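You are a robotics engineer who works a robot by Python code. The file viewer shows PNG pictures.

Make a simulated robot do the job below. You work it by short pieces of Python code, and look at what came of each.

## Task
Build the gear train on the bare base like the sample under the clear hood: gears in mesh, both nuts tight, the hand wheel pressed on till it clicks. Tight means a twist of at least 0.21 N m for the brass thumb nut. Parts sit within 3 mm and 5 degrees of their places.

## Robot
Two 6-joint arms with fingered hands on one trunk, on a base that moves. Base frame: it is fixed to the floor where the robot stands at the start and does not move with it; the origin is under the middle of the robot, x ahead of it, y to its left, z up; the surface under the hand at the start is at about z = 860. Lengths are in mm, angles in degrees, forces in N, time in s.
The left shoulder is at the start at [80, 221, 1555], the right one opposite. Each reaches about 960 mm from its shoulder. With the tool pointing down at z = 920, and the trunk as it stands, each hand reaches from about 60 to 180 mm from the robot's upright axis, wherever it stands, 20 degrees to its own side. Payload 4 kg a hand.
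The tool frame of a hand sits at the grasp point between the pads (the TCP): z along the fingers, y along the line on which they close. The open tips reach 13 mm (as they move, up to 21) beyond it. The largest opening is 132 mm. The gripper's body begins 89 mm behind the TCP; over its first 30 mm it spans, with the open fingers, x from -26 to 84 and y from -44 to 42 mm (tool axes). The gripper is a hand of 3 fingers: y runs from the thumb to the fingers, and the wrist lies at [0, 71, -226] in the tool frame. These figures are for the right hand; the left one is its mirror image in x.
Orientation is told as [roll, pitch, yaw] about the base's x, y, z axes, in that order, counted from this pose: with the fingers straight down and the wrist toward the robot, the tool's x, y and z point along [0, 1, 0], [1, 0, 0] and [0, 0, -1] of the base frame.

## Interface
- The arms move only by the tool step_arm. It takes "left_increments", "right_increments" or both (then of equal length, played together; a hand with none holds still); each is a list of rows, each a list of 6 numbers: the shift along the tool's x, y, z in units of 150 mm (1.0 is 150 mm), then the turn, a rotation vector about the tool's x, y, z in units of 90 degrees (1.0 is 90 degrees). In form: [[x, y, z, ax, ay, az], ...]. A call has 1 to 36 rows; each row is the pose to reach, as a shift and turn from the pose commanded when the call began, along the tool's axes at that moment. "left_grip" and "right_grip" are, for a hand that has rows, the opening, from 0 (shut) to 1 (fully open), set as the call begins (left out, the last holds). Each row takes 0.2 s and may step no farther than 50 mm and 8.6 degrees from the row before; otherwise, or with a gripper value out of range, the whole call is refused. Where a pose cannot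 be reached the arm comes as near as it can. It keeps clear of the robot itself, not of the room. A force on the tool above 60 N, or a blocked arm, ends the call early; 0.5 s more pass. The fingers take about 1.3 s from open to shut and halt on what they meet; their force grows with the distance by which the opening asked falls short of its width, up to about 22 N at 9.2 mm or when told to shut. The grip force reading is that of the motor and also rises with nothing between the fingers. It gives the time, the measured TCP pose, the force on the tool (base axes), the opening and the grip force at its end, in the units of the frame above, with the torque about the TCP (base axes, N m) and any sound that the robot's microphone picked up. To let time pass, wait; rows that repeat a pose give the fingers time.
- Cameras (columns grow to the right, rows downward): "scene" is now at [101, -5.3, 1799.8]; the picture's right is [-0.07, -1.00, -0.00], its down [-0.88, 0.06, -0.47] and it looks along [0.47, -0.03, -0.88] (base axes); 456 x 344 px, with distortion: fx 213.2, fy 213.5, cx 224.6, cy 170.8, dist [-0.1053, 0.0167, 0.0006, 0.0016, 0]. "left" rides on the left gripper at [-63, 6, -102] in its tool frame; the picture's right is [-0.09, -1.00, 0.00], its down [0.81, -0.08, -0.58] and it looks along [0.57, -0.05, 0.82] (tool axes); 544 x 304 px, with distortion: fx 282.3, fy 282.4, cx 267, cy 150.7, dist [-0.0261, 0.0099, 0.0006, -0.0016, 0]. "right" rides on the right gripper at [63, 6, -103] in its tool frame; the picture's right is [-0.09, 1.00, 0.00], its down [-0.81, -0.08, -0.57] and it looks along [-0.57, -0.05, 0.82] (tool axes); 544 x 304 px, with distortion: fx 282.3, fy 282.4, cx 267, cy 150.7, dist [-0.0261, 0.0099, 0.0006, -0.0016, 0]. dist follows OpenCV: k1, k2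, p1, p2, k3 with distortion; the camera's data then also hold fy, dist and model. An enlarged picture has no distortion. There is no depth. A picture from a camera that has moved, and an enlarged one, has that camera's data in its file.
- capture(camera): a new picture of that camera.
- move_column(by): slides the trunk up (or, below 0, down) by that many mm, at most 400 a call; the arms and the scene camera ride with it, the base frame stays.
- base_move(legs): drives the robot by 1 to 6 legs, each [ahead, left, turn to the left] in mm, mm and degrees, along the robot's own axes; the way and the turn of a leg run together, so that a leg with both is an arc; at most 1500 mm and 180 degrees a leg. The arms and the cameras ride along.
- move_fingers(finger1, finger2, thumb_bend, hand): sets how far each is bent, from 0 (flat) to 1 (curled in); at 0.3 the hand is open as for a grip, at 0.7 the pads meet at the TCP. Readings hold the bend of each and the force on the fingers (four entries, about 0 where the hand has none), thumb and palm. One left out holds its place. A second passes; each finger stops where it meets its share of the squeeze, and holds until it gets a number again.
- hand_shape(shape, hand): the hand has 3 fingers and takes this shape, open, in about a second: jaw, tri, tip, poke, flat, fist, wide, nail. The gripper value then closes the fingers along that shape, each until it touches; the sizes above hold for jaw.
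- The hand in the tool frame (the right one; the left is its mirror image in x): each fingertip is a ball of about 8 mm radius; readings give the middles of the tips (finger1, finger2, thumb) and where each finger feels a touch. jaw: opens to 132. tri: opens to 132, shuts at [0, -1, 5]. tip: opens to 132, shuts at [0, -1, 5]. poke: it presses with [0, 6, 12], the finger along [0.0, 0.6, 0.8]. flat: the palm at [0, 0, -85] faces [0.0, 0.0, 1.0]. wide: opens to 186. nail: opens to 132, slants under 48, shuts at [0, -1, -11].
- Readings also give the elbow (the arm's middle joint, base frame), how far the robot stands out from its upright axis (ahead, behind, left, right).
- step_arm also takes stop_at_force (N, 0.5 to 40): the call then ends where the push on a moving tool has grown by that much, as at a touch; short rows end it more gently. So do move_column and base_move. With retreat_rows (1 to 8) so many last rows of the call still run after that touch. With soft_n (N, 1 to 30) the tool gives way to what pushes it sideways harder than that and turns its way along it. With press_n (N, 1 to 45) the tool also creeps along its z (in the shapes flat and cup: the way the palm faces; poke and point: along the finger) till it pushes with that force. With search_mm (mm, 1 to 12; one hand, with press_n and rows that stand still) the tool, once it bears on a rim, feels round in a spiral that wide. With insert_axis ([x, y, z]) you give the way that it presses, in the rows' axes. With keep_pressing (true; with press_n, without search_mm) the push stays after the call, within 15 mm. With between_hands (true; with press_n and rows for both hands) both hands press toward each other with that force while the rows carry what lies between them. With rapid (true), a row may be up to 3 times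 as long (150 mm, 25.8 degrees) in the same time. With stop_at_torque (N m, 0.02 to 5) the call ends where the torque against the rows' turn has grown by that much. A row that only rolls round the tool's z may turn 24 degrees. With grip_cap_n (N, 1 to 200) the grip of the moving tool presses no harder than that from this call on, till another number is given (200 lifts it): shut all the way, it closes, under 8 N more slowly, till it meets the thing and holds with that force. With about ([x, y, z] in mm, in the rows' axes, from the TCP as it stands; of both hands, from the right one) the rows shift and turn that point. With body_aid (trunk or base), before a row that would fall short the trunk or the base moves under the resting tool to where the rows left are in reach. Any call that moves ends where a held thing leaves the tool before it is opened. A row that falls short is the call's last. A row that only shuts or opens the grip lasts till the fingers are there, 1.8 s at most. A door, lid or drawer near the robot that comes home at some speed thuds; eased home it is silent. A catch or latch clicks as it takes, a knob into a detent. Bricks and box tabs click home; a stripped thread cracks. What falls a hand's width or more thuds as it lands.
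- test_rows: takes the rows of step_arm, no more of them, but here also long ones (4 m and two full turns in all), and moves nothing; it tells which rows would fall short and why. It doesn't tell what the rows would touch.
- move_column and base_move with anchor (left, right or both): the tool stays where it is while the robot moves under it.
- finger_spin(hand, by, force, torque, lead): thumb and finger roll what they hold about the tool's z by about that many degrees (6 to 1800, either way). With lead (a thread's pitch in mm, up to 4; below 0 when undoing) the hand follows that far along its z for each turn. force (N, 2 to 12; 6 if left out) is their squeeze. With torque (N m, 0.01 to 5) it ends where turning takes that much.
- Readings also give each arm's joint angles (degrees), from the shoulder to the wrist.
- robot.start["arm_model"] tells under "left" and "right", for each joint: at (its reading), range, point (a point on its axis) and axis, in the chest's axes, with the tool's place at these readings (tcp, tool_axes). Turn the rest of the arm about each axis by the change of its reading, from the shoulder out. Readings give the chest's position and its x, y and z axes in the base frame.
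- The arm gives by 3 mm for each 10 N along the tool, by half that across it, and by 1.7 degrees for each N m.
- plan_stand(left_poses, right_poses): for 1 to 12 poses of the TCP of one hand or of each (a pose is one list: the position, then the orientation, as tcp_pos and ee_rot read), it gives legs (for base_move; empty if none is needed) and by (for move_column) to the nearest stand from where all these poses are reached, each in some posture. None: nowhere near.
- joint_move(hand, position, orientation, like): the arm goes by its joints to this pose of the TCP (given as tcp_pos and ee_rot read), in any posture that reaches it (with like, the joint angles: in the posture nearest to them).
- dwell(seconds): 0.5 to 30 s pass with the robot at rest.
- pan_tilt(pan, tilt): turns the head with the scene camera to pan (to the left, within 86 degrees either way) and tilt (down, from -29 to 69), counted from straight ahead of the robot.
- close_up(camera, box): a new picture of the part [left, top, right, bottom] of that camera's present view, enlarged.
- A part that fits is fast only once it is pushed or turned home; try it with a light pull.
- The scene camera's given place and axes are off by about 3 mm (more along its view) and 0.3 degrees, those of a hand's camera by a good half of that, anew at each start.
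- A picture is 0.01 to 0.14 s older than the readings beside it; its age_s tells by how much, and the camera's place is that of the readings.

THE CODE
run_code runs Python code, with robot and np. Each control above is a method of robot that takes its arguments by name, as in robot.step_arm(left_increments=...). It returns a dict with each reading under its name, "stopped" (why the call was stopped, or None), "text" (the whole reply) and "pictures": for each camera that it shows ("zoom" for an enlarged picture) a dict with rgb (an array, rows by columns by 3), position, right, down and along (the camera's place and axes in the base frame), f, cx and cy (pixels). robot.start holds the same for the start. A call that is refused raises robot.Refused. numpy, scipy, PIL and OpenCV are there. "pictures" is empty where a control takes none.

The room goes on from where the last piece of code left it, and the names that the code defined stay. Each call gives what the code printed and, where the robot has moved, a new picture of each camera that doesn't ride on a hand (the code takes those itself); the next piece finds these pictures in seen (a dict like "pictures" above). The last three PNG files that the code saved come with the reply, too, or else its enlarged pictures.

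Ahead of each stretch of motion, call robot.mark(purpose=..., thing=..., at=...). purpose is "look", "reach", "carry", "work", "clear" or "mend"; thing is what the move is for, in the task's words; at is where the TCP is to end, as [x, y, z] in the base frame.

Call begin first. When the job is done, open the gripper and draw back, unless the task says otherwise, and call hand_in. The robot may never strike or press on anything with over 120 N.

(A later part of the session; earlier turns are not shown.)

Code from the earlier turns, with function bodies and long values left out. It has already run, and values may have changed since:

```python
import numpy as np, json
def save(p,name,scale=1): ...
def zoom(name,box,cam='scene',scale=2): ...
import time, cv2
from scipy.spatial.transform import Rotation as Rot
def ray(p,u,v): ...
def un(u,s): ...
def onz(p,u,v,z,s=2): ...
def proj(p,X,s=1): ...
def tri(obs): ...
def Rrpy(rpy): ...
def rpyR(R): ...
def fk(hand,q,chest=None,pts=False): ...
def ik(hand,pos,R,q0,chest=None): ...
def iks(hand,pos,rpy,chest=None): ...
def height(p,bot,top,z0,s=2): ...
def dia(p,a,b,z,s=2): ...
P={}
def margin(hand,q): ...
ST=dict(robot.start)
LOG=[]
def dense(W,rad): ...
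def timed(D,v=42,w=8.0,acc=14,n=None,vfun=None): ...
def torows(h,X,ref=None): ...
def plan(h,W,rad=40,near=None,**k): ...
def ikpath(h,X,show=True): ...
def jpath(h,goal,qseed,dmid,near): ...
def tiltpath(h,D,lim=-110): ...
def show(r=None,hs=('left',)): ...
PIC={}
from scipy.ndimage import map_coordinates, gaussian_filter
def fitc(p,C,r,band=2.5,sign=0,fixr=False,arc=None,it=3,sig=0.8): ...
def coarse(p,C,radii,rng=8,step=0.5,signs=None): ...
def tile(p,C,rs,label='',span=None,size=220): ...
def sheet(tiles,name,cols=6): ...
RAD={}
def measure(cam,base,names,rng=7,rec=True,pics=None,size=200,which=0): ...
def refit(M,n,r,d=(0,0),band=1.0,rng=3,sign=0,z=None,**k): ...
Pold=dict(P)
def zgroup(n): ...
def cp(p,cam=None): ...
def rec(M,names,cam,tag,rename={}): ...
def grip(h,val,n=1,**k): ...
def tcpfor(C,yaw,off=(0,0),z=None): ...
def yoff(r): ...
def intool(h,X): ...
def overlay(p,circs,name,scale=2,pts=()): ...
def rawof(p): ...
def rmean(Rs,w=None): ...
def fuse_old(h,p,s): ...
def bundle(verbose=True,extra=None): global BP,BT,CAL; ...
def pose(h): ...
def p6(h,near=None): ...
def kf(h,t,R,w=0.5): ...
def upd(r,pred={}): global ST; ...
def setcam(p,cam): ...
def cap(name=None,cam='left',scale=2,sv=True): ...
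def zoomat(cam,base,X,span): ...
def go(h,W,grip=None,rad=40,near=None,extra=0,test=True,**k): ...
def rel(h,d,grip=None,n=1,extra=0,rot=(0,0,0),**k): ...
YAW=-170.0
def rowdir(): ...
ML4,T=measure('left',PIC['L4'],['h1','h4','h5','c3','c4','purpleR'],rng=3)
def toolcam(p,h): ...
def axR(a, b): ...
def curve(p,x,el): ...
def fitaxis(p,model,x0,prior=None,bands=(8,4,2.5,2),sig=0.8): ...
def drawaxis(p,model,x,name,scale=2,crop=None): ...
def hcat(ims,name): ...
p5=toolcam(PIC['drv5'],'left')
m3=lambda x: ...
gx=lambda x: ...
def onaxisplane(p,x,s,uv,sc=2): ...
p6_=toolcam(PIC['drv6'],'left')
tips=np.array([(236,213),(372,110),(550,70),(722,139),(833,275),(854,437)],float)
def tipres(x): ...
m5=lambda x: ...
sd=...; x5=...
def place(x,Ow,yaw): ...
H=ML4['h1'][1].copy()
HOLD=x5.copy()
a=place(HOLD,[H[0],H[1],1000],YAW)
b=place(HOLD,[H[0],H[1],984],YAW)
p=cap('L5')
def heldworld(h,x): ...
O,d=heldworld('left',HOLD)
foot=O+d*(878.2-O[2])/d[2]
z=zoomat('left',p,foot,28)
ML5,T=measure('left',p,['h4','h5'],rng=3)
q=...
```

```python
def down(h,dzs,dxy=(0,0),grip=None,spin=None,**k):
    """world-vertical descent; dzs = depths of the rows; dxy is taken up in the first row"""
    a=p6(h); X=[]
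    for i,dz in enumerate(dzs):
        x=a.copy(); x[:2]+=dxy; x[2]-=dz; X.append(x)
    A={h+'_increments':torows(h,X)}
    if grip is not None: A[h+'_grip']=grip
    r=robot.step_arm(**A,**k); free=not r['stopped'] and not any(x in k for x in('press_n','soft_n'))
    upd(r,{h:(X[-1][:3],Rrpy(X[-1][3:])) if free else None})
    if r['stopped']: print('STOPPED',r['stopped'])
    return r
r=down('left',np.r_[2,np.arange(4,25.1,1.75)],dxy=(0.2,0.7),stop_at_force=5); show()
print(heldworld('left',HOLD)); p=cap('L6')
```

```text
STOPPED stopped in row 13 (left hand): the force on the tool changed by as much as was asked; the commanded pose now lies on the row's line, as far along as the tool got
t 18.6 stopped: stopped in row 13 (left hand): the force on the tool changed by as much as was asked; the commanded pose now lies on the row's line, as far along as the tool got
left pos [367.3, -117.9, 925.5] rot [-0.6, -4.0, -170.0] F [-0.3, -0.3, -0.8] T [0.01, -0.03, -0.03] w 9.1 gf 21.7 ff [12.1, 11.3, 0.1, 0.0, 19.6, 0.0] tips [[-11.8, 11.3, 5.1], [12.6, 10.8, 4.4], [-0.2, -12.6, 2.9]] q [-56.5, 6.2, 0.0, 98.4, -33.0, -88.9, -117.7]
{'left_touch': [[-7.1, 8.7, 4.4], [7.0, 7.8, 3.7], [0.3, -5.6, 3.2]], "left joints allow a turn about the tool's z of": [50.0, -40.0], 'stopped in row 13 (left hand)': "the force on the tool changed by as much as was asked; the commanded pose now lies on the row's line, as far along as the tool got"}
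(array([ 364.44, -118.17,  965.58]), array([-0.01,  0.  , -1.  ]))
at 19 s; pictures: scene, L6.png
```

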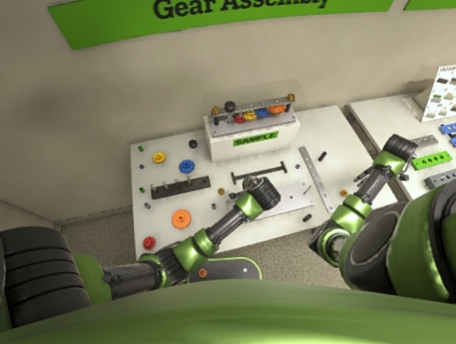

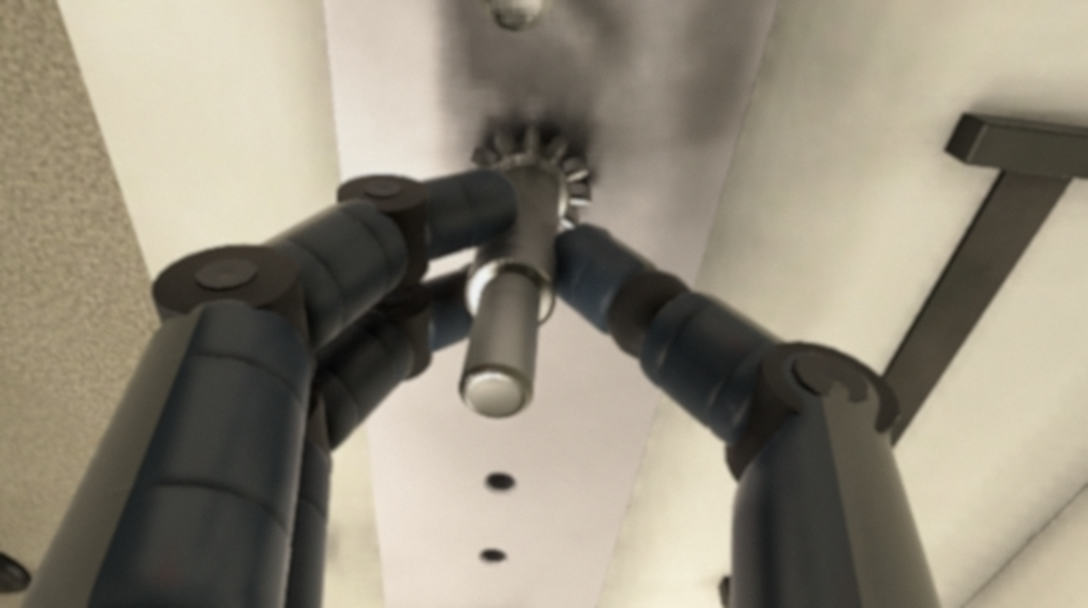

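```python
S2=cap('S2','scene',sv=False)
for i in range(1,5): RAD['shaft%d'%i]=[5.5]; P['shaft%d'%i]=np.r_[P['drive'][:2]+(10+50*i)*np.array([-0.174,0.985]),945]
for n,zz in(('blue',884),('orange',884),('red',884)): P[n]=np.r_[Pold[n][:2]+[-5,4],zz]
P['blue'][:2]=[584,138];P['orange'][:2]=[338,158];P['red'][:2]=[248,284]
MS2,T=measure('scene',S2,['shaft1','shaft2','shaft3','shaft4','blue','orange','red','yellow','greyA','greyB','greenA','greenB','purpleL','nutL'],size=170,rng=5)
for n,(p_,C,r,q) in MS2.items(): print(n,C,C-P[n],round(r,2),round(q,2))
sheet(T,'t.png',7)
z=zoomat('scene',S2,[475,190,910],170); save(z,'t2.png',2)
```

```text
shaft1 [486.97 118.99 945.  ] [3.21 0.64 0.  ] 5.59 0.66
shaft2 [478.29 168.06 945.  ] [3.22 0.46 0.  ] 5.52 0.62
shaft3 [469.42 217.71 945.  ] [3.05 0.86 0.  ] 5.6 0.58
shaft4 [460.72 267.25 945.  ] [3.05 1.15 0.  ] 5.52 0.49
blue [582.59 138.58 884.  ] [-1.41  0.58  0.  ] 6.14 0.63
orange [338.21 157.2  884.  ] [ 0.21 -0.8   0.  ] 6.38 0.81
red [248.05 283.52 884.  ] [ 0.05 -0.48  0.  ] 6.47 0.71
yellow [639.18 271.32 883.87] [ 0.38 -0.16  0.  ] 6.07 0.72
greyA [381.33  21.88 895.07] [ 0.85 -0.4   0.  ] 6.57 0.76
greyB [399.45 300.03 895.07] [ 0.54 -0.34  0.  ] 6.36 0.78
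greenA [694.25 365.41 883.09] [ 0.66 -0.21  0.  ] 6.14 0.63
greenB [475.55 334.76 883.09] [ 0.1  -0.09  0.  ] 6.24 0.72
purpleL [596.76 351.77 871.19] [ 0.1  -0.14  0.  ] 6.26 0.63
nutL [447.68 -12.63 875.57] [ 0.6  -0.84  0.  ] 4.85 0.66
at 19 s; pictures: t.png, t2.png
```

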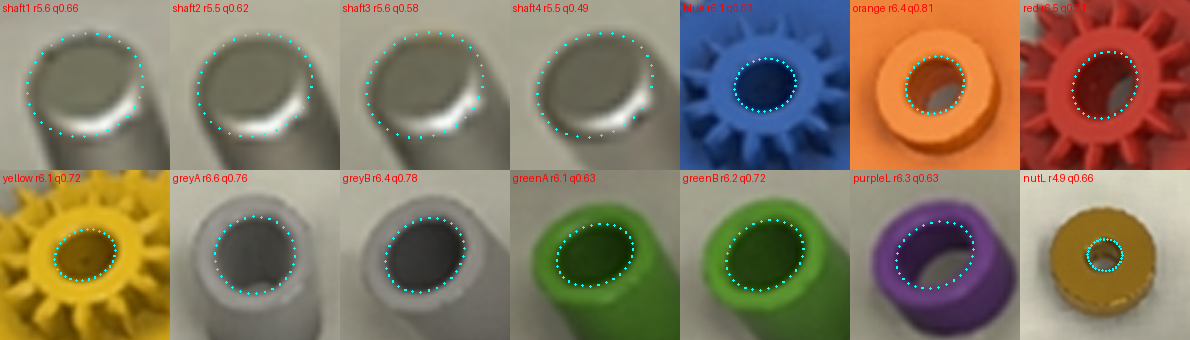

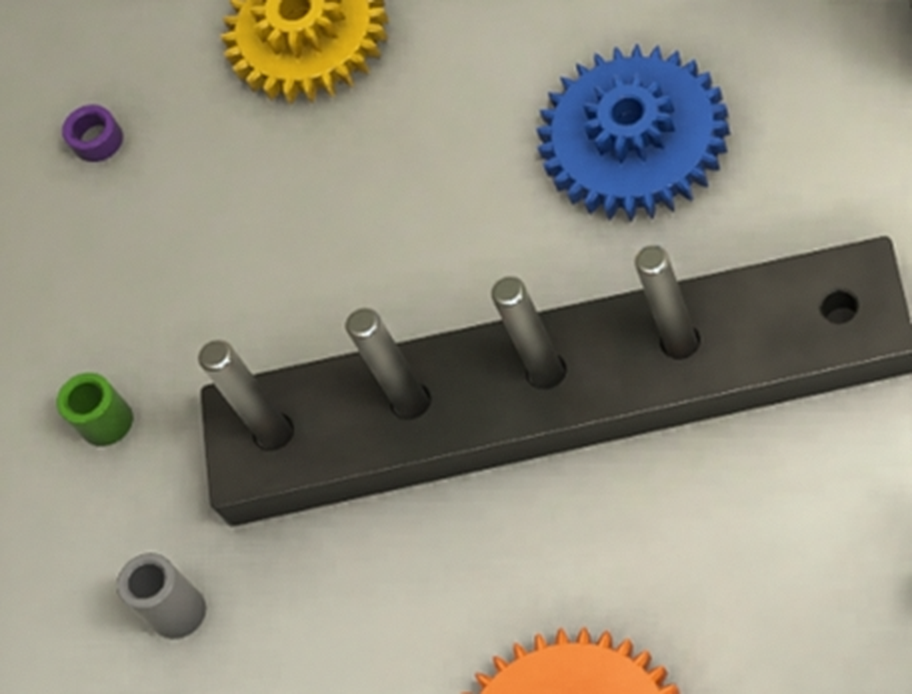

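```python
def atz(p,C,z):
    o=np.array(p['position']); return o+(np.array(C)-o)*(z-o[2])/(C[2]-o[2])
for i in range(1,5): n='shaft%d'%i; P[n]=atz(MS2[n][0],MS2[n][1],949)-[0.4,0,0]
for n in('blue','orange','red'): P[n]=MS2[n][1]-[0.4,-0.2,0]
def nominal(ztop,yax,tilt=-3.7): return np.array([0,yax-np.tan(np.radians(tilt))*(4.5-ztop),ztop,0,tilt])
XS=nominal(-20,2.75)
def up(a,z): a=np.array(a,float); a[2]=z; return a
def release(h,val,thing):
    a=p6(h); robot.mark(purpose='clear',thing=thing,at=[float(v) for v in a[:3]])
    return rel(h,[0,0,0],grip=val)
def reach(h,g,zs,thing,grip=None,via=(),r0=25,r1=25,slow=14,zslow=15,**k):
    a=p6(h,g[5]); robot.mark(purpose='reach',thing=thing,at=[float(v) for v in g[:3]])
    z0,z1=(zs if hasattr(zs,'__len__') else (zs,zs))
    W=[up(a,z0)]+[np.array(v,float) for v in via]+[up(g,z1),g]
    return go(h,W,grip=grip,rad=[(r0,45)]+[50]*len(via)+[(45,r1)],vfun=lambda x:slow if (np.hypot(*(x[:2]-g[:2]))<8 and x[2]<g[2]+zslow) else 44,**k)
release('left',0.24,'drive shaft with pinion')
g=place(XS,P['shaft1'],YAW); print(g)
reach('left',g,(1005,990),'plain shaft'); show()
p=cap('L7'); t,R=pose('left'); z=zoomat('left',p,t+R@[0,3,8],62); PIC['sh']=z; save(z,'t.png',2)
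```

```text
[ 487.55  118.88  928.76    0.     -3.7  -170.  ]
t 23.0 stopped: None
left pos [487.0, 117.5, 927.6] rot [0.0, -3.5, -170.1] F [-0.1, -0.4, 1.0] T [0.01, 0.0, 0.0] w 31.4 gf 0.1 ff [0.1, 0.1, 0.1, 0.0, 0.0, 0.0] tips [[-11.5, 24.7, 5.1], [12.5, 24.1, 5.9], [-0.3, -25.1, 3.9]] q [-17.6, -1.6, 0.0, 107.6, -16.7, -73.4, -152.4]
{"left joints allow a turn about the tool's z of": [10.0, -70.0]}
at 23 s; pictures: scene, L7.png, t.png
```

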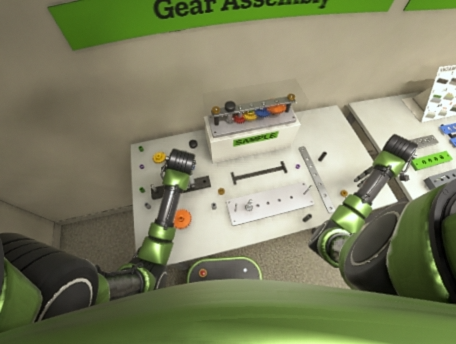

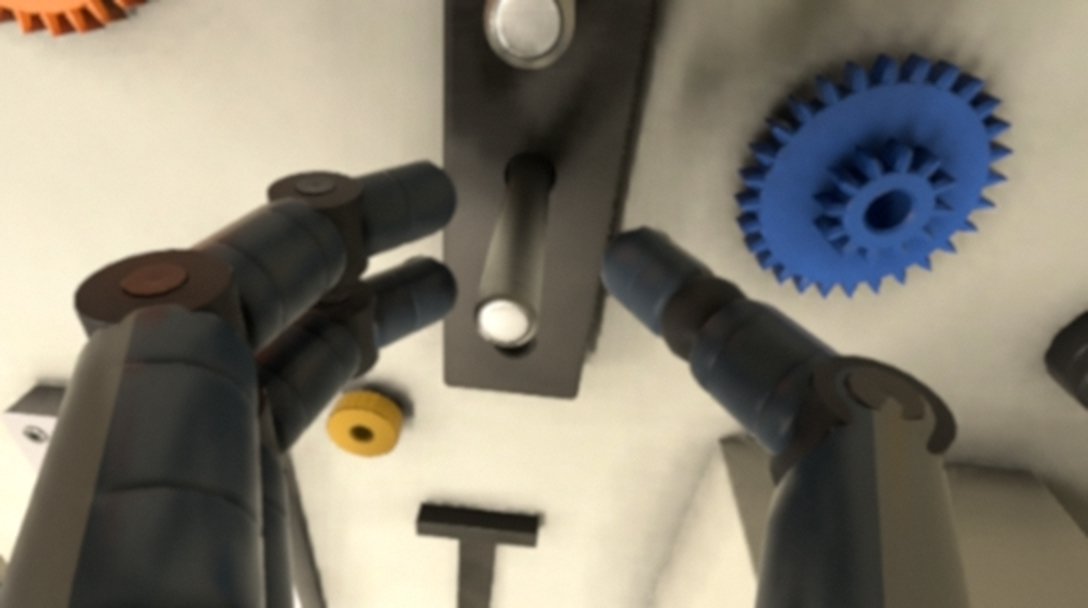

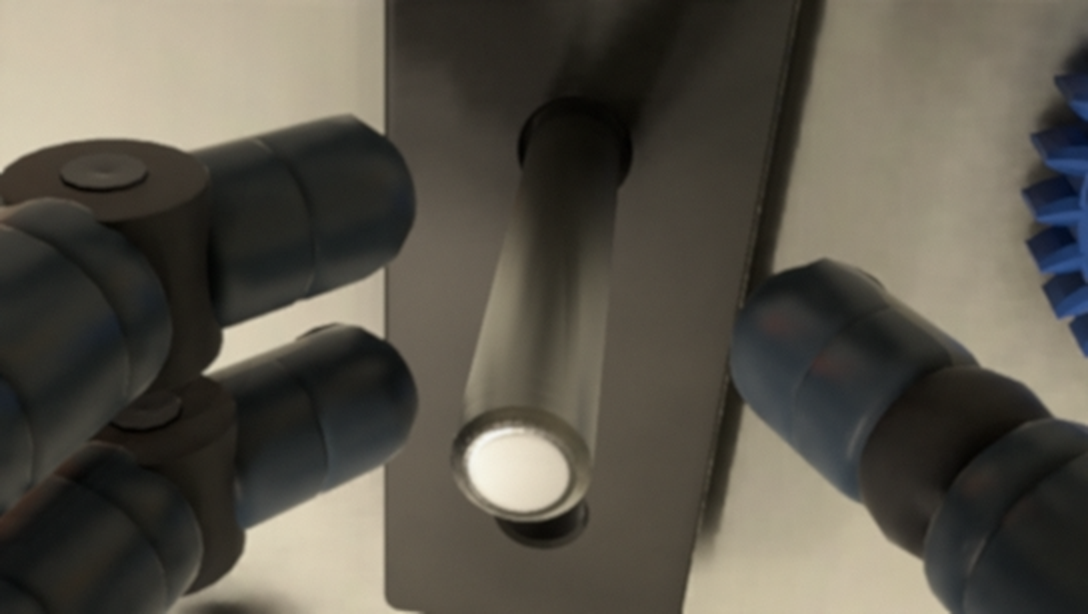

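```python
ps=toolcam(PIC['sh'],'left')
mrack=lambda x:[('ring',1.3,5.74,0,354),('side',4,62,5.74,1),('side',4,62,5.74,-1)]
def vert_in_tool(h):
    d=pose(h)[1].T@[0,0,-1.]; return np.degrees(np.arctan2(d[0],d[2])),np.degrees(np.arctan2(d[1],d[2]))
def fit_standing(h,p,top,model=mrack,sdz=2):
    a,b=vert_in_tool(h); O=intool(h,top)
    x,sd,q=fitaxis(toolcam(p,h),model,[*O,a,b],prior=lambda x:[(x[3]-a)/.5,(x[4]-b)/1,(x[2]-O[2])/sdz],bands=(12,6,4,2.5,2))
    return x,sd,q
x,sd,q=fit_standing('left',PIC['sh'],P['shaft1']); print(x,sd,q,heldworld('left',x),P['shaft1'])
hcat([drawaxis(ps,mrack,x,None,2,60)],'t.png')
RAD['nutL']=[5.3]
ML7,T=measure('left',p,['blue','nutL','c2'],rng=3)
for n,(p_,C,r,q) in ML7.items(): print(n,C-P[n],round(r,2),round(q,2))
sheet(T,'t2.png')
```

```text
[ -3.59   4.36 -25.03  -0.04  -3.43] [0.23 0.04 0.31 0.35 0.08] 0.9085714285714286 (array([483.94, 120.44, 953.07]), array([-0.,  0., -1.])) [484.56 118.35 949.  ]
blue [-0.74 -0.06  0.  ] 6.08 1.0
nutL [-0.02  0.03  0.  ] 5.31 1.0
c2 [ 0.13 -0.5   0.  ] 4.76 0.94
at 23 s; pictures: t.png, t2.png
```

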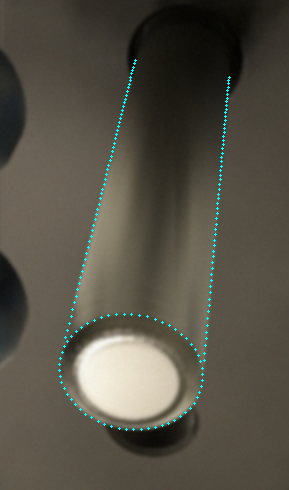

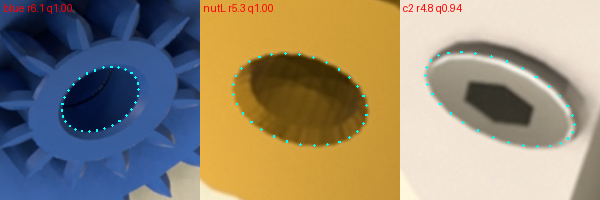

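```python
RS=5.9
mrack=lambda x:[('ring',1.3,RS,0,354),('side',4,62,RS,1),('side',4,62,RS,-1)]
x,sd,q=fit_standing('left',PIC['sh'],P['shaft1'],mrack); print(x,sd,q,heldworld('left',x))
def axis_at(x,z): return np.array([x[0]+np.tan(np.radians(x[3]))*(z-x[2]),x[1]+np.tan(np.radians(x[4]))*(z-x[2])])
d=axis_at(x,4.5)-[0,2.75]; print(d)
r=rel('left',[d[0],d[1],0],grip=0.0,extra=4,grip_cap_n=7); show()
r=upd(robot.dwell(seconds=0.5)); show()
p=cap(); t,R=pose('left'); z=zoomat('left',p,t+R@[0,3,8],62); PIC['sh']=z; save(z,'t.png',2)
```

```text
[ -1.96   4.34 -22.87   0.02  -3.43] [0.24 0.04 0.32 0.35 0.09] 0.9085714285714286 (array([484.11, 118.82, 950.9 ]), array([-0.,  0., -1.]))
[-1.95 -0.06]
t 24.5 stopped: None
left pos [487.9, 120.1, 928.0] rot [-0.1, -3.5, -170.1] F [0.6, -0.6, 0.3] T [-0.01, 0.0, -0.01] w 1.0 gf 6.7 ff [1.3, 1.5, 0.0, 0.0, 2.4, 0.0] tips [[-12.2, 9.3, 4.1], [11.4, 9.3, 6.1], [-0.6, -10.4, 3.7]] q [-17.5, -1.6, 0.0, 107.7, -16.6, -73.4, -152.6]
{'left_mean force': [0.22, 0.17, 0.28], 'left_touch': [[-5.5, 6.5, 4.8], [5.7, 5.7, 5.0], [0.3, -2.6, 5.0]], 'right_mean force': [0.04, 0.39, 0.12], "left joints allow a turn about the tool's z of": [10.0, -70.0]}
t 25.0 stopped: None
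left pos [487.8, 120.2, 927.7] rot [-0.1, -3.5, -170.1] F [0.1, -0.6, 0.8] T [-0.05, -0.03, -0.02] w 1.5 gf 6.8 ff [3.8, 4.5, 0.0, 0.0, 5.5, 0.1] tips [[-12.5, 7.7, 4.5], [12.6, 7.4, 5.9], [-0.1, -7.7, 3.1]] q [-17.5, -1.6, 0.0, 107.7, -16.6, -73.4, -152.5]
{'left_mean force': [-0.2, 0.02, -0.1], 'left_touch': [[-6.0, 6.5, 3.4], [6.4, 6.5, 5.3], [-0.3, -0.9, 4.0]], 'right_mean force': [-0.52, -0.13, 0.02]}
at 25 s; pictures: scene, t.png
```

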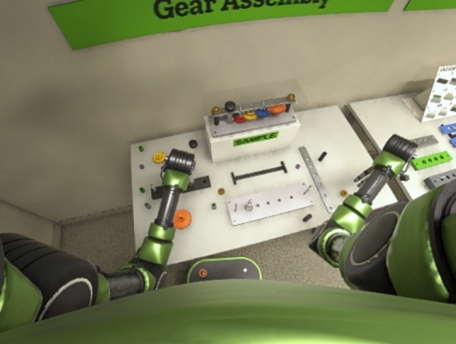

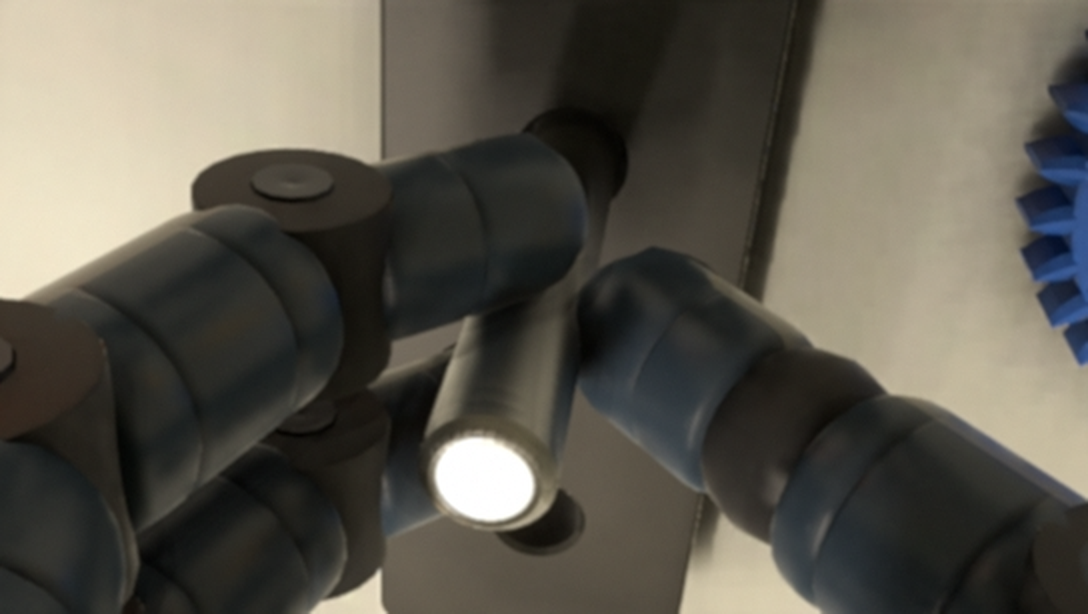

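```python
mheld=lambda x:[('ring',1.3,RS,0,354),('side',3,17,RS,1),('side',3,12,RS,-1)]
def fit_sh(z,x0,model=mheld,bands=(10,6,4,2.5,2)):
    return fitaxis(toolcam(z,'left'),model,x0,prior=lambda x:[gx(x)/1.0,(x[2]-x0[2])/1.5,x[3]/2],bands=bands)
xa,sd,q=fit_sh(PIC['sh'],[0,8,-22.9,0,-6]); print(xa,sd,q,axis_at(xa,4.5))
r=upd(robot.dwell(seconds=1.0)); show()
p=cap(); z=zoomat('left',p,t+R@[0,3,8],62); xb,sd,q=fit_sh(z,xa); print(xb,sd,q,axis_at(xb,4.5))
hcat([drawaxis(toolcam(PIC['sh'],'left'),mheld,xa,None,2,160),drawaxis(toolcam(z,'left'),mheld,xb,None,2,160)],'t.png')
```

```text
[  0.94   7.53 -23.39  -1.28  -4.44] [0.49 0.08 0.67 1.09 0.66] 0.5121951219512195 [0.32 5.36]
t 26.0 stopped: None
left pos [487.9, 120.2, 927.8] rot [-0.1, -3.5, -170.1] F [0.5, 0.6, -0.4] T [0.01, -0.02, -0.01] w 0.8 gf 6.7 ff [4.1, 4.6, 0.1, 0.0, 5.1, 0.0] tips [[-12.5, 7.7, 4.5], [12.6, 7.4, 5.9], [-0.1, -7.7, 3.1]] q [-17.5, -1.6, 0.0, 107.7, -16.6, -73.4, -152.5]
{'left_mean force': [-0.12, 0.03, -0.09], 'left_touch': [[-5.9, 5.6, 4.1], [5.7, 7.4, 4.6], [-0.4, -0.8, 4.4]], 'right_mean force': [-0.09, 0.09, 0.03]}
[  0.77   7.5  -23.35  -1.39  -3.55] [0.48 0.08 0.65 1.02 0.63] 0.5 [0.09 5.77]
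at 26 s; pictures: scene, t.png
```

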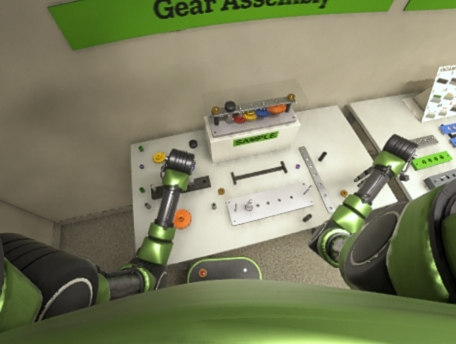

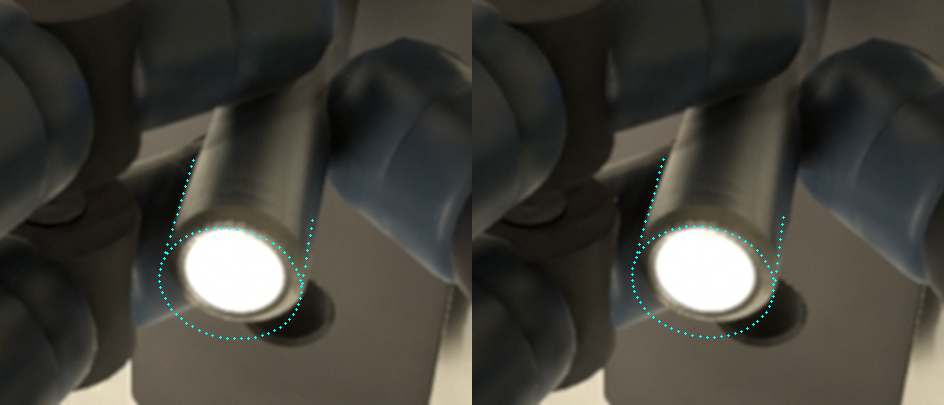

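```python
def carry(h,hov,zs,thing,at,via=(),r0=30,r1=25,slowto=None,**k):
    a=p6(h,hov[5]); robot.mark(purpose='carry',thing=thing,at=[float(v) for v in at[:3]])
    W=[up(a,zs)]+[np.array(v,float) for v in via]+[hov]; slowto=a[2]+8 if slowto is None else slowto
    return go(h,W,rad=[(r0,45)]+[(50,r1)]*len(via),vfun=lambda x:12 if (np.hypot(*(x[:2]-a[:2]))<8 and x[2]<slowto) else 44,**k)
XH=np.array([0,7,-23,0,-4.]); U,FAR=rowdir()
hov=place(XH,P['h2']+14*FAR+[0,0,105],YAW); via=up(hov,1003); via[:3]+=45*FAR-10*U; print(hov)
carry('left',hov,1003,'plain shaft',place(XH,np.r_[P['h2'][:2],946],YAW),via=[via],r0=42,r1=30,slowto=948); show()
p=cap('L8'); t,R=pose('left'); z=zoomat('left',p,t+R@[0,5,12],66); PIC['sh']=z; save(z,'t.png',2)
```

```text
[ 389.49 -154.28  959.74    0.     -4.   -170.  ]
t 29.1 stopped: None
left pos [390.9, -155.2, 961.6] rot [0.3, -3.9, -170.1] F [0.5, 0.3, 0.3] T [-0.04, -0.02, -0.02] w 0.0 gf 6.9 ff [0.0, 0.0, 0.0, 0.0, 0.0, 0.0] tips [[-11.8, 5.7, 4.3], [12.0, 5.0, 4.1], [-0.5, -4.1, 1.8]] q [-56.4, 13.1, 0.0, 95.6, -32.6, -91.7, -119.6]
{"left joints allow a turn about the tool's z of": [50.0, -40.0]}
at 29 s; pictures: scene, L8.png, t.png
```

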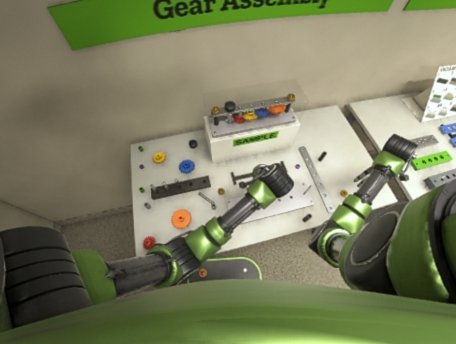

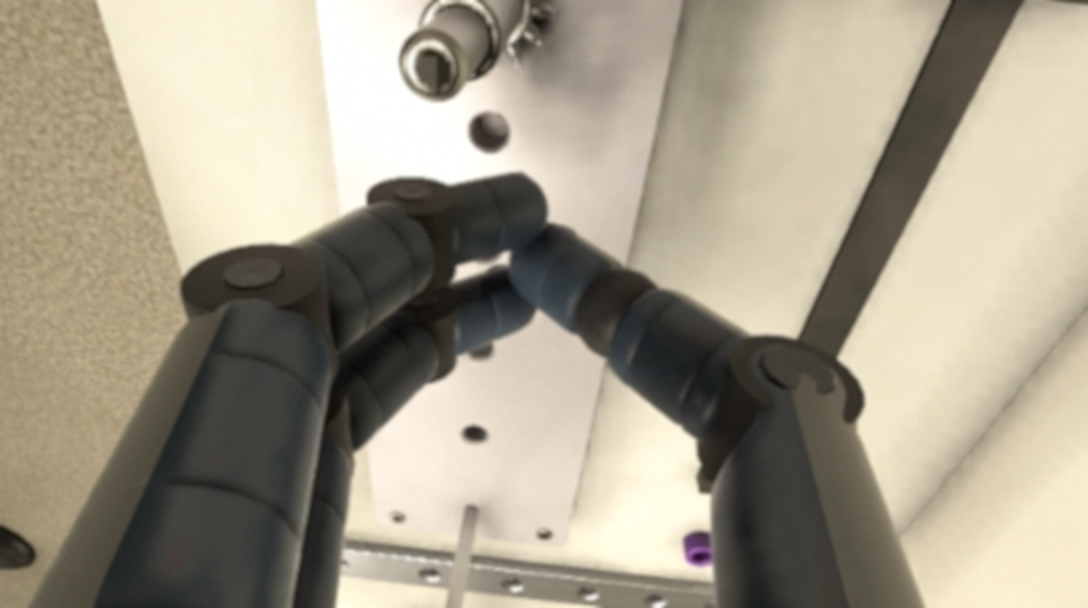

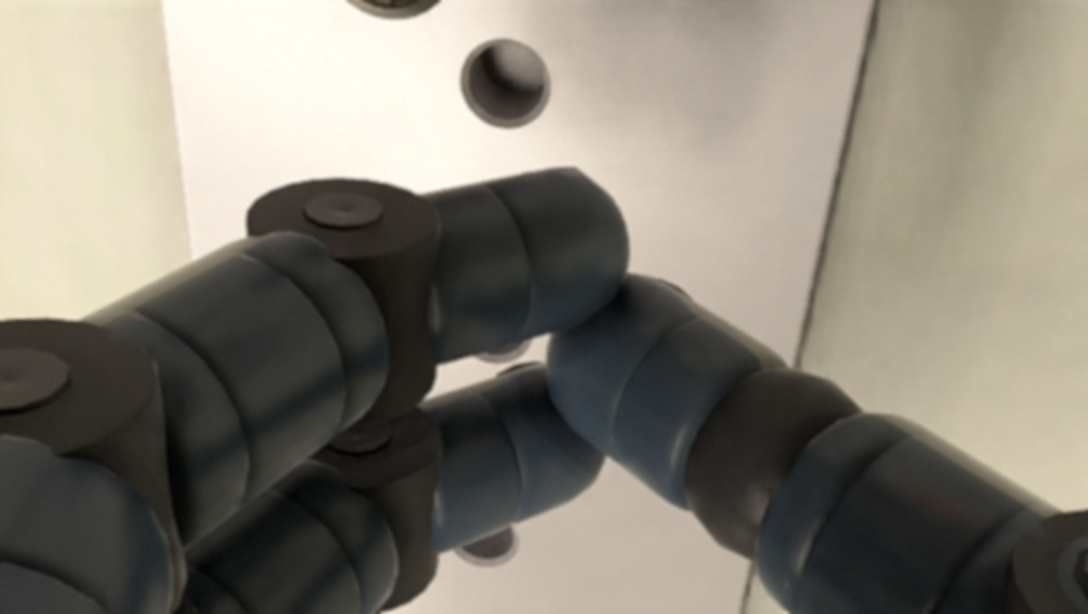

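```python
print(ST['text'][-900:])
S3=cap('S3','scene',sv=False)
z=zoomat('scene',S3,[420,70,870],260); PIC['fall']=z; save(z,'t.png',2)
z=zoomat('scene',S3,[420,70,870],130); PIC['fall2']=z; save(z,'t2.png',2)
```

```text
t_joint angles: [-56.4, 13.1, 0.0, 95.6, -32.6, -91.7, -119.6]
left_elbow: [149.2, 121.1, 1118.2]
right_tcp_pos: [417.9, -609.2, 1001.1]
right_ee_rot: [0.0, 0.1, 109.9]
right_contact_force: [-0.5, 0.5, 0.1]
right_ft_torque: [-0.02, 0.0, -0.03]
right_grip_width: 131.8
right_grasp_force: 0.0
right_shape: jaw
right_bend: [0.3, 0.3, 0.3]
right_finger forces: [0.0, 0.0, 0.0, 0.0, 0.0, 0.1]
right_fingertips: [[12.4, 74.3, 4.8], [-12.2, 73.9, 4.2], [0.0, -75.0, 4.3]]
right_joint angles: [45.8, 12.9, 0.0, 102.2, -15.7, -77.9, -157.6]
right_elbow: [163.7, -304.7, 1117.4]
left joints allow a turn about the tool's z of: [50.0, -40.0]
trunk travel left (down, up): [-728.0, 112.0]
robot x, y, heading: [-4.0, -3.5, -0.1]
stands out: [465.0, 290.0, 317.0, 694.0]
chest position: [3.8, -2.6, 1475.3]
chest axes: [[1.0, 0.0, -0.0018], [0.0, 1.0, 0.0018], [0.0018, -0.0018, 1.0]]
head pan, tilt: [-4.0, 61.6]
at 29 s; pictures: t.png, t2.png
```

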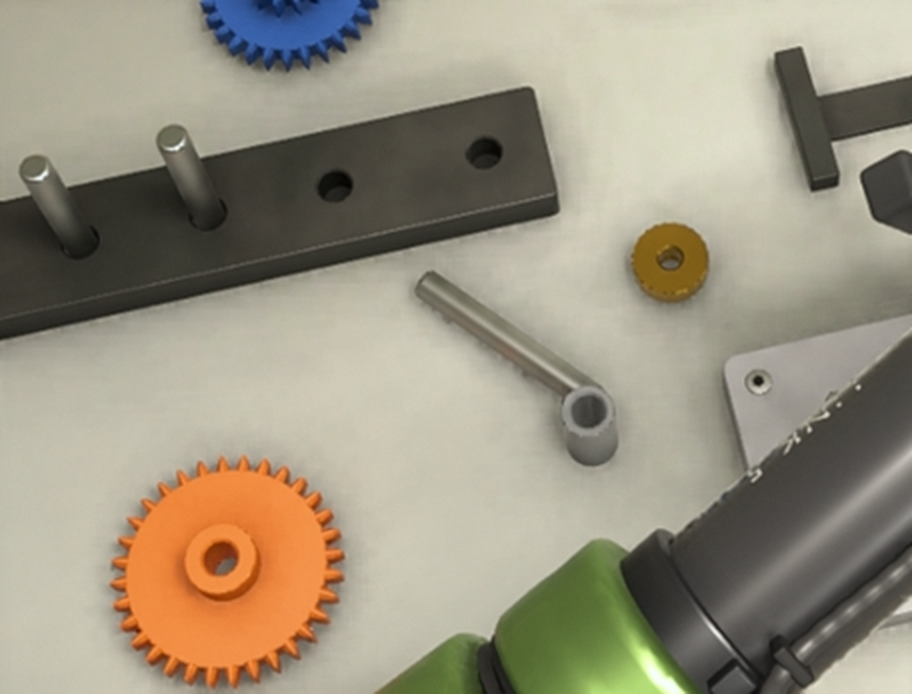

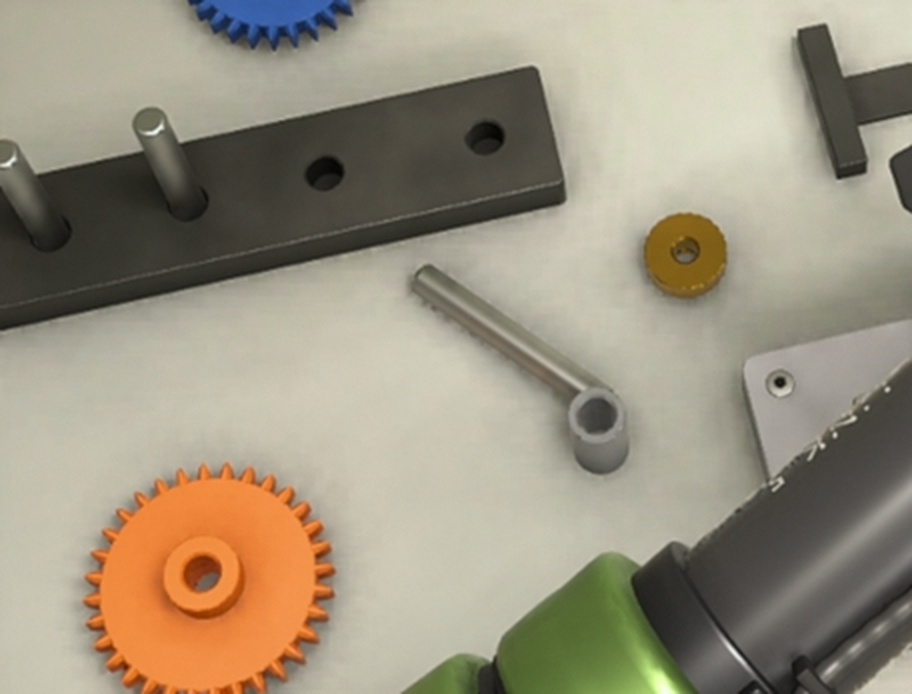

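```python
ML8,T=measure('left',PIC['L8'],['h2','h5'],rng=3)
for n,(p_,C,r,q) in ML8.items(): print(n,C-P[n],round(r,2),round(q,2))
rec(ML8,['h2','h5'],'left','L8'); rec(ML7,['blue','nutL','c2'],'left','L7'); rec(ML5,['h4','h5'],'left','L5')
P['drivetop']=np.r_[P['h1'][:2],964.]; RAD['drivetop']=[4.3]
M,T=measure('left',PIC['L8'],['drivetop'],rng=4); print(M['drivetop'][1:],P['h1']); sheet(T,'t2.png')
for i in range(2,5): n='shaft%d'%i; P[n]=atz(MS2[n][0],MS2[n][1],950.5)+[0,0.6,0]
XS=nominal(-22,3.2)
g=place(XS,P['shaft2'],YAW); print(g)
reach('left',g,(1003,990),'plain shaft',grip=0.22,r0=18); show()
p=cap('L9',sv=False); t,R=pose('left'); z=zoomat('left',p,t+R@[0,3,8],62); PIC['sh']=z
x,sd,q=fit_standing('left',z,P['shaft2'],mrack); print(x,sd,q,heldworld('left',x),axis_at(x,4.5))
hcat([drawaxis(toolcam(z,'left'),mrack,x,None,2,200)],'t.png')
```

```text
h2 [ 1.19 -0.95  0.  ] 7.25 1.0
h5 [ 0.8  -0.08  0.  ] 7.19 0.89
(array([ 364.84, -120.1 ,  964.  ]), np.float64(4.377616803970242), 0.8222222222222222) [ 363.72 -118.66  878.17]
[ 479.01  168.03  928.23    0.     -3.7  -170.  ]
t 32.3 stopped: None
left pos [477.4, 169.4, 928.8] rot [0.2, -4.0, -170.1] F [0.3, 0.6, -0.4] T [-0.03, 0.0, 0.01] w 28.9 gf 0.2 ff [0.0, 0.0, 0.1, 0.0, 0.0, 0.1] tips [[-10.9, 21.9, 5.1], [11.3, 21.6, 4.3], [-0.3, -23.0, 4.0]] q [-9.8, -4.6, 0.0, 111.0, -11.8, -72.3, -160.0]
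{"left joints allow a turn about the tool's z of": [10.0, -80.0]}
[ -0.34   3.73 -24.53  -0.24  -3.88] [0.34 0.05 0.5  0.43 0.1 ] 0.8228571428571428 (array([475.7 , 169.01, 952.89]), array([-0.,  0., -1.])) [-0.46  1.76]
at 32 s; pictures: scene, t2.png, t.png
```

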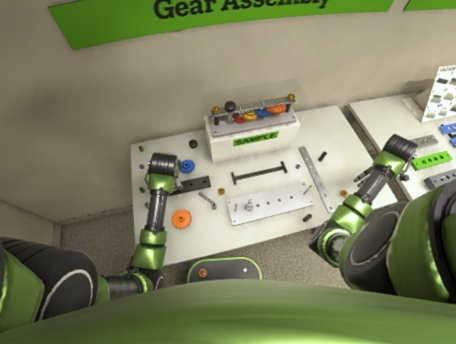

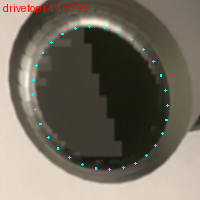

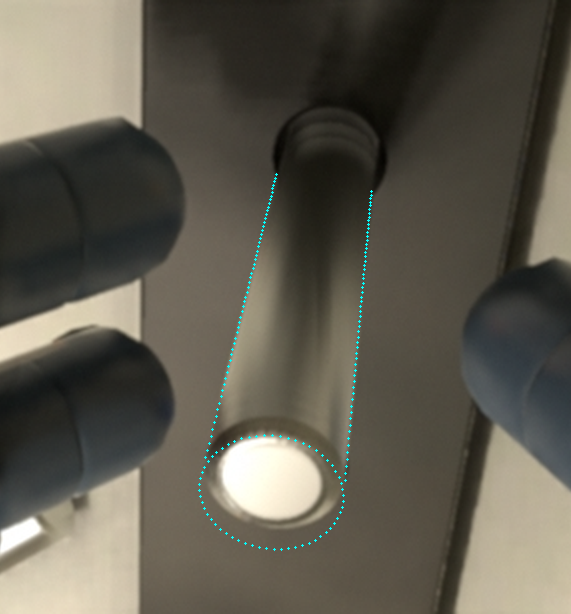

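```python
def edgescore(G,p,model,x):
    c=[curve(p,x,e) for e in model(x)]; uv=np.vstack([a for a,b in c]); nr=np.vstack([b for a,b in c])
    gx_=np.stack([map_coordinates(G[1][...,k],[uv[:,1],uv[:,0]],order=1) for k in range(3)],-1); gy_=np.stack([map_coordinates(G[0][...,k],[uv[:,1],uv[:,0]],order=1) for k in range(3)],-1)
    return float(np.mean(np.sqrt(np.linalg.norm(gx_*nr[:,:1]+gy_*nr[:,1:],axis=1))))
def multifit(p,model,x0,prior,starts,bands=(4,3,2,1.5),keep=3):
    G=np.gradient(np.sqrt(gaussian_filter(np.asarray(p['rgb'],float),(1.0,1.0,0))+5),axis=(0,1))
    S=[np.array(x0,float)+np.r_[d,np.zeros(len(x0)-len(d))] for d in starts]
    S.sort(key=lambda x:-edgescore(G,p,model,x)); best=None
    for s in S[:keep]:
        x,sd,q=fitaxis(p,model,s,prior,bands); sc=edgescore(G,p,model,x)
        if best is None or sc>best[0]: best=(sc,x,sd,q)
    return best[1:]
GRID=[(a,b,0) for a in np.arange(-4,4.1,0.5) for b in np.arange(-3,3.1,0.5)]
mrack=lambda x:[('ring',0,4.3,0,354),('ring',1.5,RS,0,354),('side',4,62,RS,1),('side',4,62,RS,-1)]
def fit_standing(h,p,top,model=None,sdz=1.5):
    a,b=vert_in_tool(h); O=intool(h,top)
    return multifit(toolcam(p,h),model or mrack,[*O,a,b],lambda x:[(x[3]-a)/.5,(x[4]-b)/1,(x[2]-O[2])/sdz],GRID)
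t0=time.time(); x,sd,q=fit_standing('left',z,P['shaft2']); print(x,sd,q,heldworld('left',x),axis_at(x,4.5),time.time()-t0)
hcat([drawaxis(toolcam(z,'left'),mrack,x,None,3,60)],'t.png')
```

```text
[ -0.84   3.65 -21.65  -0.08  -4.1 ] [0.26 0.04 0.33 0.36 0.08] 0.7905982905982906 (array([475.5 , 169.48, 950.01]), array([ 0., -0., -1.])) [-0.88  1.77] 3.0504324436187744
at 32 s; pictures: t.png
```

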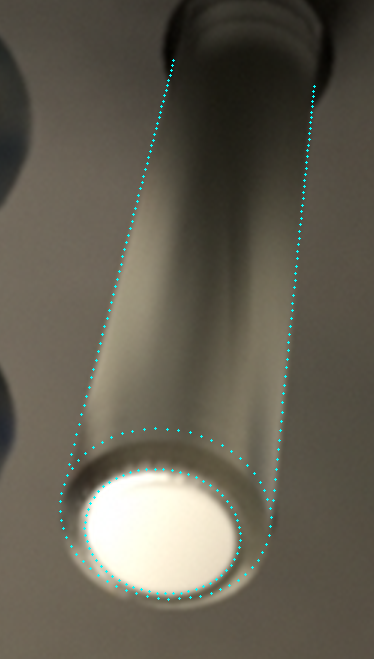

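```python
mfree=lambda x:[('ring',0,x[5],0,354),('ring',x[6],RS,0,354),('side',4,62,RS,1),('side',4,62,RS,-1)]
a_,b_=vert_in_tool('left')
xf,sd,q=fitaxis(toolcam(z,'left'),mfree,[*x,4.3,0.6],lambda y:[(y[3]-a_)/.3,(y[2]+22)/1.5],bands=(4,3,2,1.5)); print(xf,sd,q,heldworld('left',xf))
im1=drawaxis(toolcam(z,'left'),mfree,xf,None,2,60)
d=axis_at(xf,4.5)-[0,3.2]; print(d)
r=rel('left',[d[0],d[1],0],grip=0.01,extra=6,grip_cap_n=4); show()
p=cap(); t,R=pose('left'); z=zoomat('left',p,t+R@[0,3,8],62); PIC['sh']=z; save(z,'t2.png',2); hcat([im1],'t.png')
```

```text
[ -0.54   3.58 -21.21  -0.25  -4.02   4.42   0.47] [0.25 0.03 0.33 0.26 0.08 0.04 0.1 ] 0.9358974358974359 (array([475.59, 169.19, 949.57]), array([ 0.,  0., -1.]))
[-0.66 -1.42]
t 34.2 stopped: None
left pos [478.5, 171.3, 928.1] rot [0.2, -4.0, -170.1] F [0.6, 1.7, 0.4] T [0.0, 0.0, -0.04] w 0.1 gf 3.8 ff [1.3, 3.0, 0.1, 0.1, 3.5, 0.1] tips [[-12.7, 4.4, 5.8], [12.3, 11.0, 5.0], [1.0, -7.7, 4.1]] q [-9.6, -4.5, 0.0, 110.8, -11.7, -72.1, -160.2]
{'left_mean force': [-0.09, -0.13, -0.1], 'left_touch': [[-5.1, 5.8, 5.1], [6.1, 8.3, 5.0], [1.1, -1.1, 5.4]], 'right_mean force': [0.15, -0.18, -0.02], "left joints allow a turn about the tool's z of": [10.0, -80.0]}
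at 34 s; pictures: scene, t2.png, t.png
```

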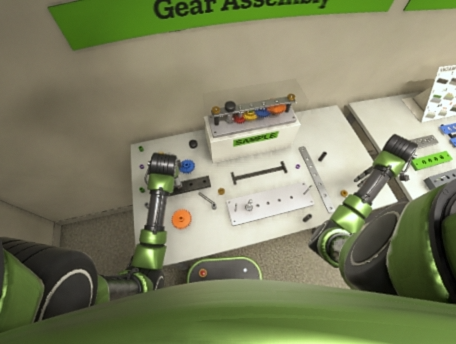

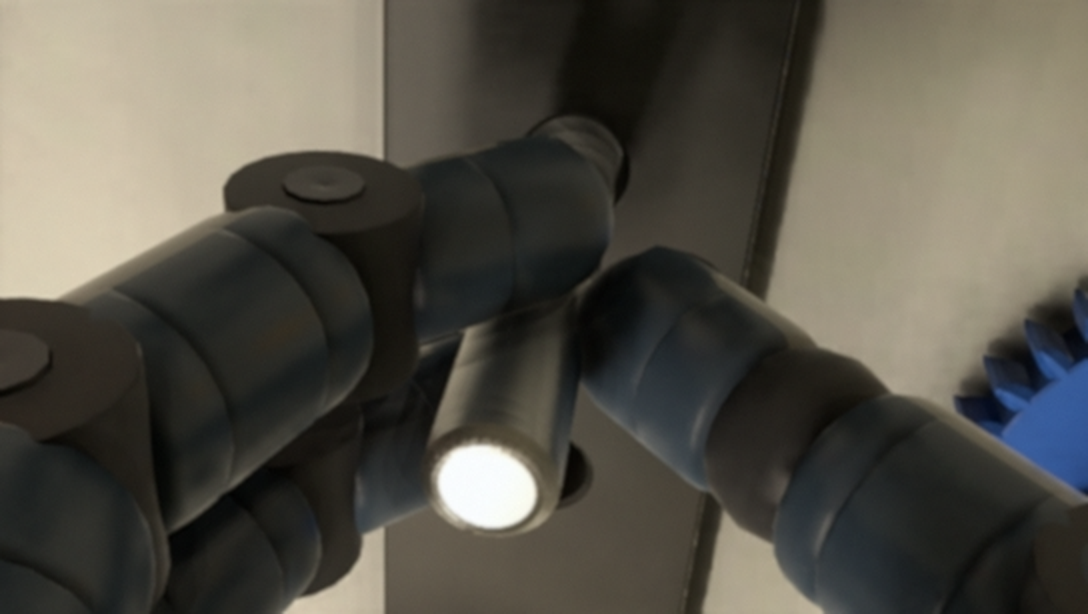

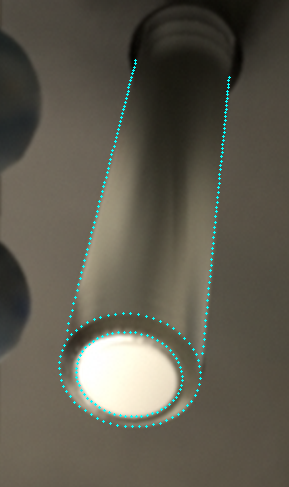

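```python
for s in LOG:
    print(s['time_s'],s['left_bend'],s['left_grip_width'],[t[1] for t in s['left_fingertips']])
def fingers(h,f1,f2,th):
    return upd(robot.move_fingers(finger1=f1,finger2=f2,thumb_bend=th,hand=h))
robot.mark(purpose='mend',thing='plain shaft',at=[float(v) for v in p6('left')[:3]])
r=fingers('left',0.695,0.695,0.69); show(); print(r['left_bend'])
p=cap(); t,R=pose('left'); z=zoomat('left',p,t+R@[0,3,8],62); PIC['sh']=z; save(z,'t2.png',2)
```

```text
6.5 [0.58, 0.58, 0.58] 39.3 [27.3, 26.9, -29.2]
8.0 [0.58, 0.58, 0.58] 39.3 [27.3, 26.9, -29.2]
9.8 [0.58, 0.58, 0.58] 39.3 [27.3, 26.9, -29.2]
11.1 [0.67, 0.67, 0.67] 7.4 [12.7, 13.4, -14.9]
13.8 [0.68, 0.69, 0.67] 9.9 [12.4, 11.3, -11.0]
15.4 [0.68, 0.69, 0.67] 9.9 [11.3, 11.3, -11.0]
18.6 [0.68, 0.69, 0.67] 9.1 [11.3, 10.8, -12.6]
19.9 [0.6, 0.6, 0.61] 31.8 [24.7, 24.1, -23.9]
23.0 [0.6, 0.61, 0.6] 31.4 [24.7, 24.1, -25.1]
24.5 [0.69, 0.69, 0.7] 1.0 [9.3, 9.3, -10.4]
25.0 [0.7, 0.7, 0.71] 1.5 [7.7, 7.4, -7.7]
26.0 [0.7, 0.7, 0.71] 0.8 [7.7, 7.4, -7.7]
29.1 [0.71, 0.71, 0.73] 0.0 [5.7, 5.0, -4.1]
32.3 [0.62, 0.61, 0.61] 28.9 [21.9, 21.6, -23.0]
34.2 [0.71, 0.68, 0.7] 0.1 [4.4, 11.0, -7.7]
t 35.6 stopped: None
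left pos [478.5, 171.2, 928.4] rot [0.2, -4.0, -170.1] F [-0.1, 0.2, -0.3] T [-0.04, -0.01, -0.02] w 7.9 gf 1.8 ff [0.6, 0.8, 0.0, 0.1, 1.2, 0.0] tips [[-11.9, 9.7, 6.6], [11.8, 11.0, 6.6], [-0.1, -9.7, 5.0]] q [-9.6, -4.5, 0.0, 110.9, -11.7, -72.1, -160.2]
{'left_mean force': [0.03, -0.08, 0.1], 'left_touch': [[-4.4, 5.6, 5.7], [6.2, 7.0, 4.7], [0.0, -1.7, 5.2]], 'right_mean force': [0.01, 0.03, 0.06]}
[0.69, 0.68, 0.7]
at 36 s; pictures: scene, t2.png
```

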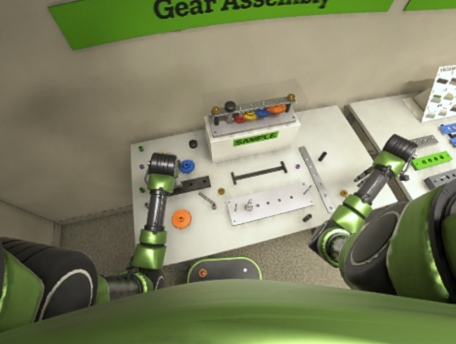

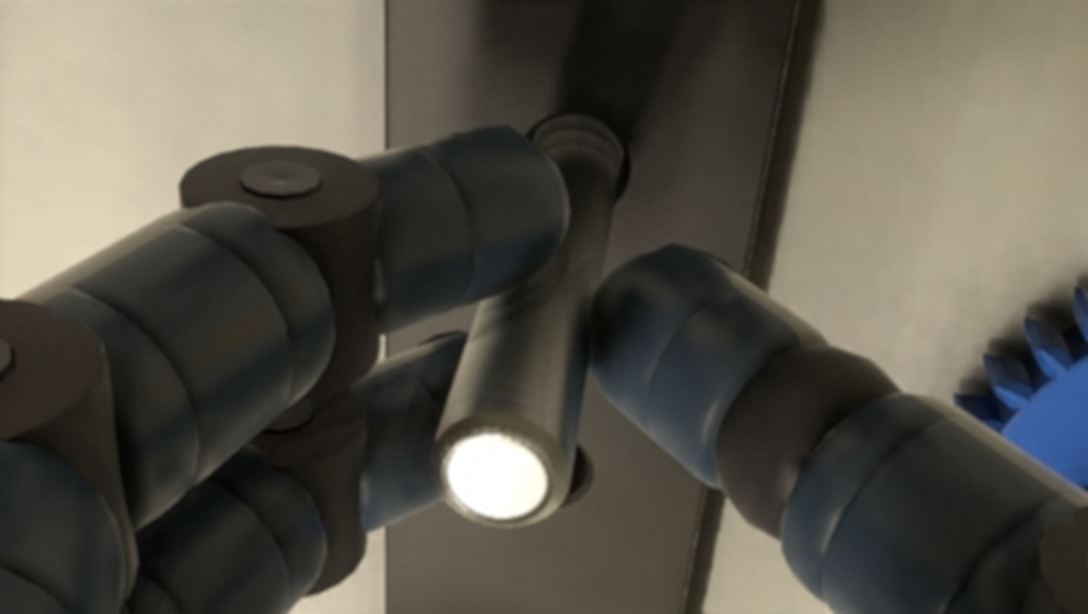

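```python
r=fingers('left',0.705,0.705,0.70); show(); print(r['left_bend'])
p=cap(); t,R=pose('left'); z=zoomat('left',p,t+R@[0,3,8],62); PIC['sh']=z; save(z,'t2.png',2)
```

```text
t 36.6 stopped: None
left pos [478.4, 171.2, 928.2] rot [0.2, -4.0, -170.1] F [0.3, -0.8, 0.3] T [-0.02, -0.02, -0.01] w 6.6 gf 3.1 ff [0.9, 2.3, 0.1, 0.1, 2.2, 0.1] tips [[-12.1, 8.6, 6.6], [12.4, 10.7, 6.1], [0.1, -9.3, 3.3]] q [-9.6, -4.5, 0.0, 110.8, -11.6, -72.1, -160.2]
{'left_mean force': [0.03, -0.28, 0.31], 'left_touch': [[-4.8, 7.0, 5.8], [6.0, 6.8, 6.0], [0.0, -1.1, 4.8]], 'right_mean force': [0.1, 0.02, -0.12]}
[0.69, 0.68, 0.7]
at 37 s; pictures: scene, t2.png
```

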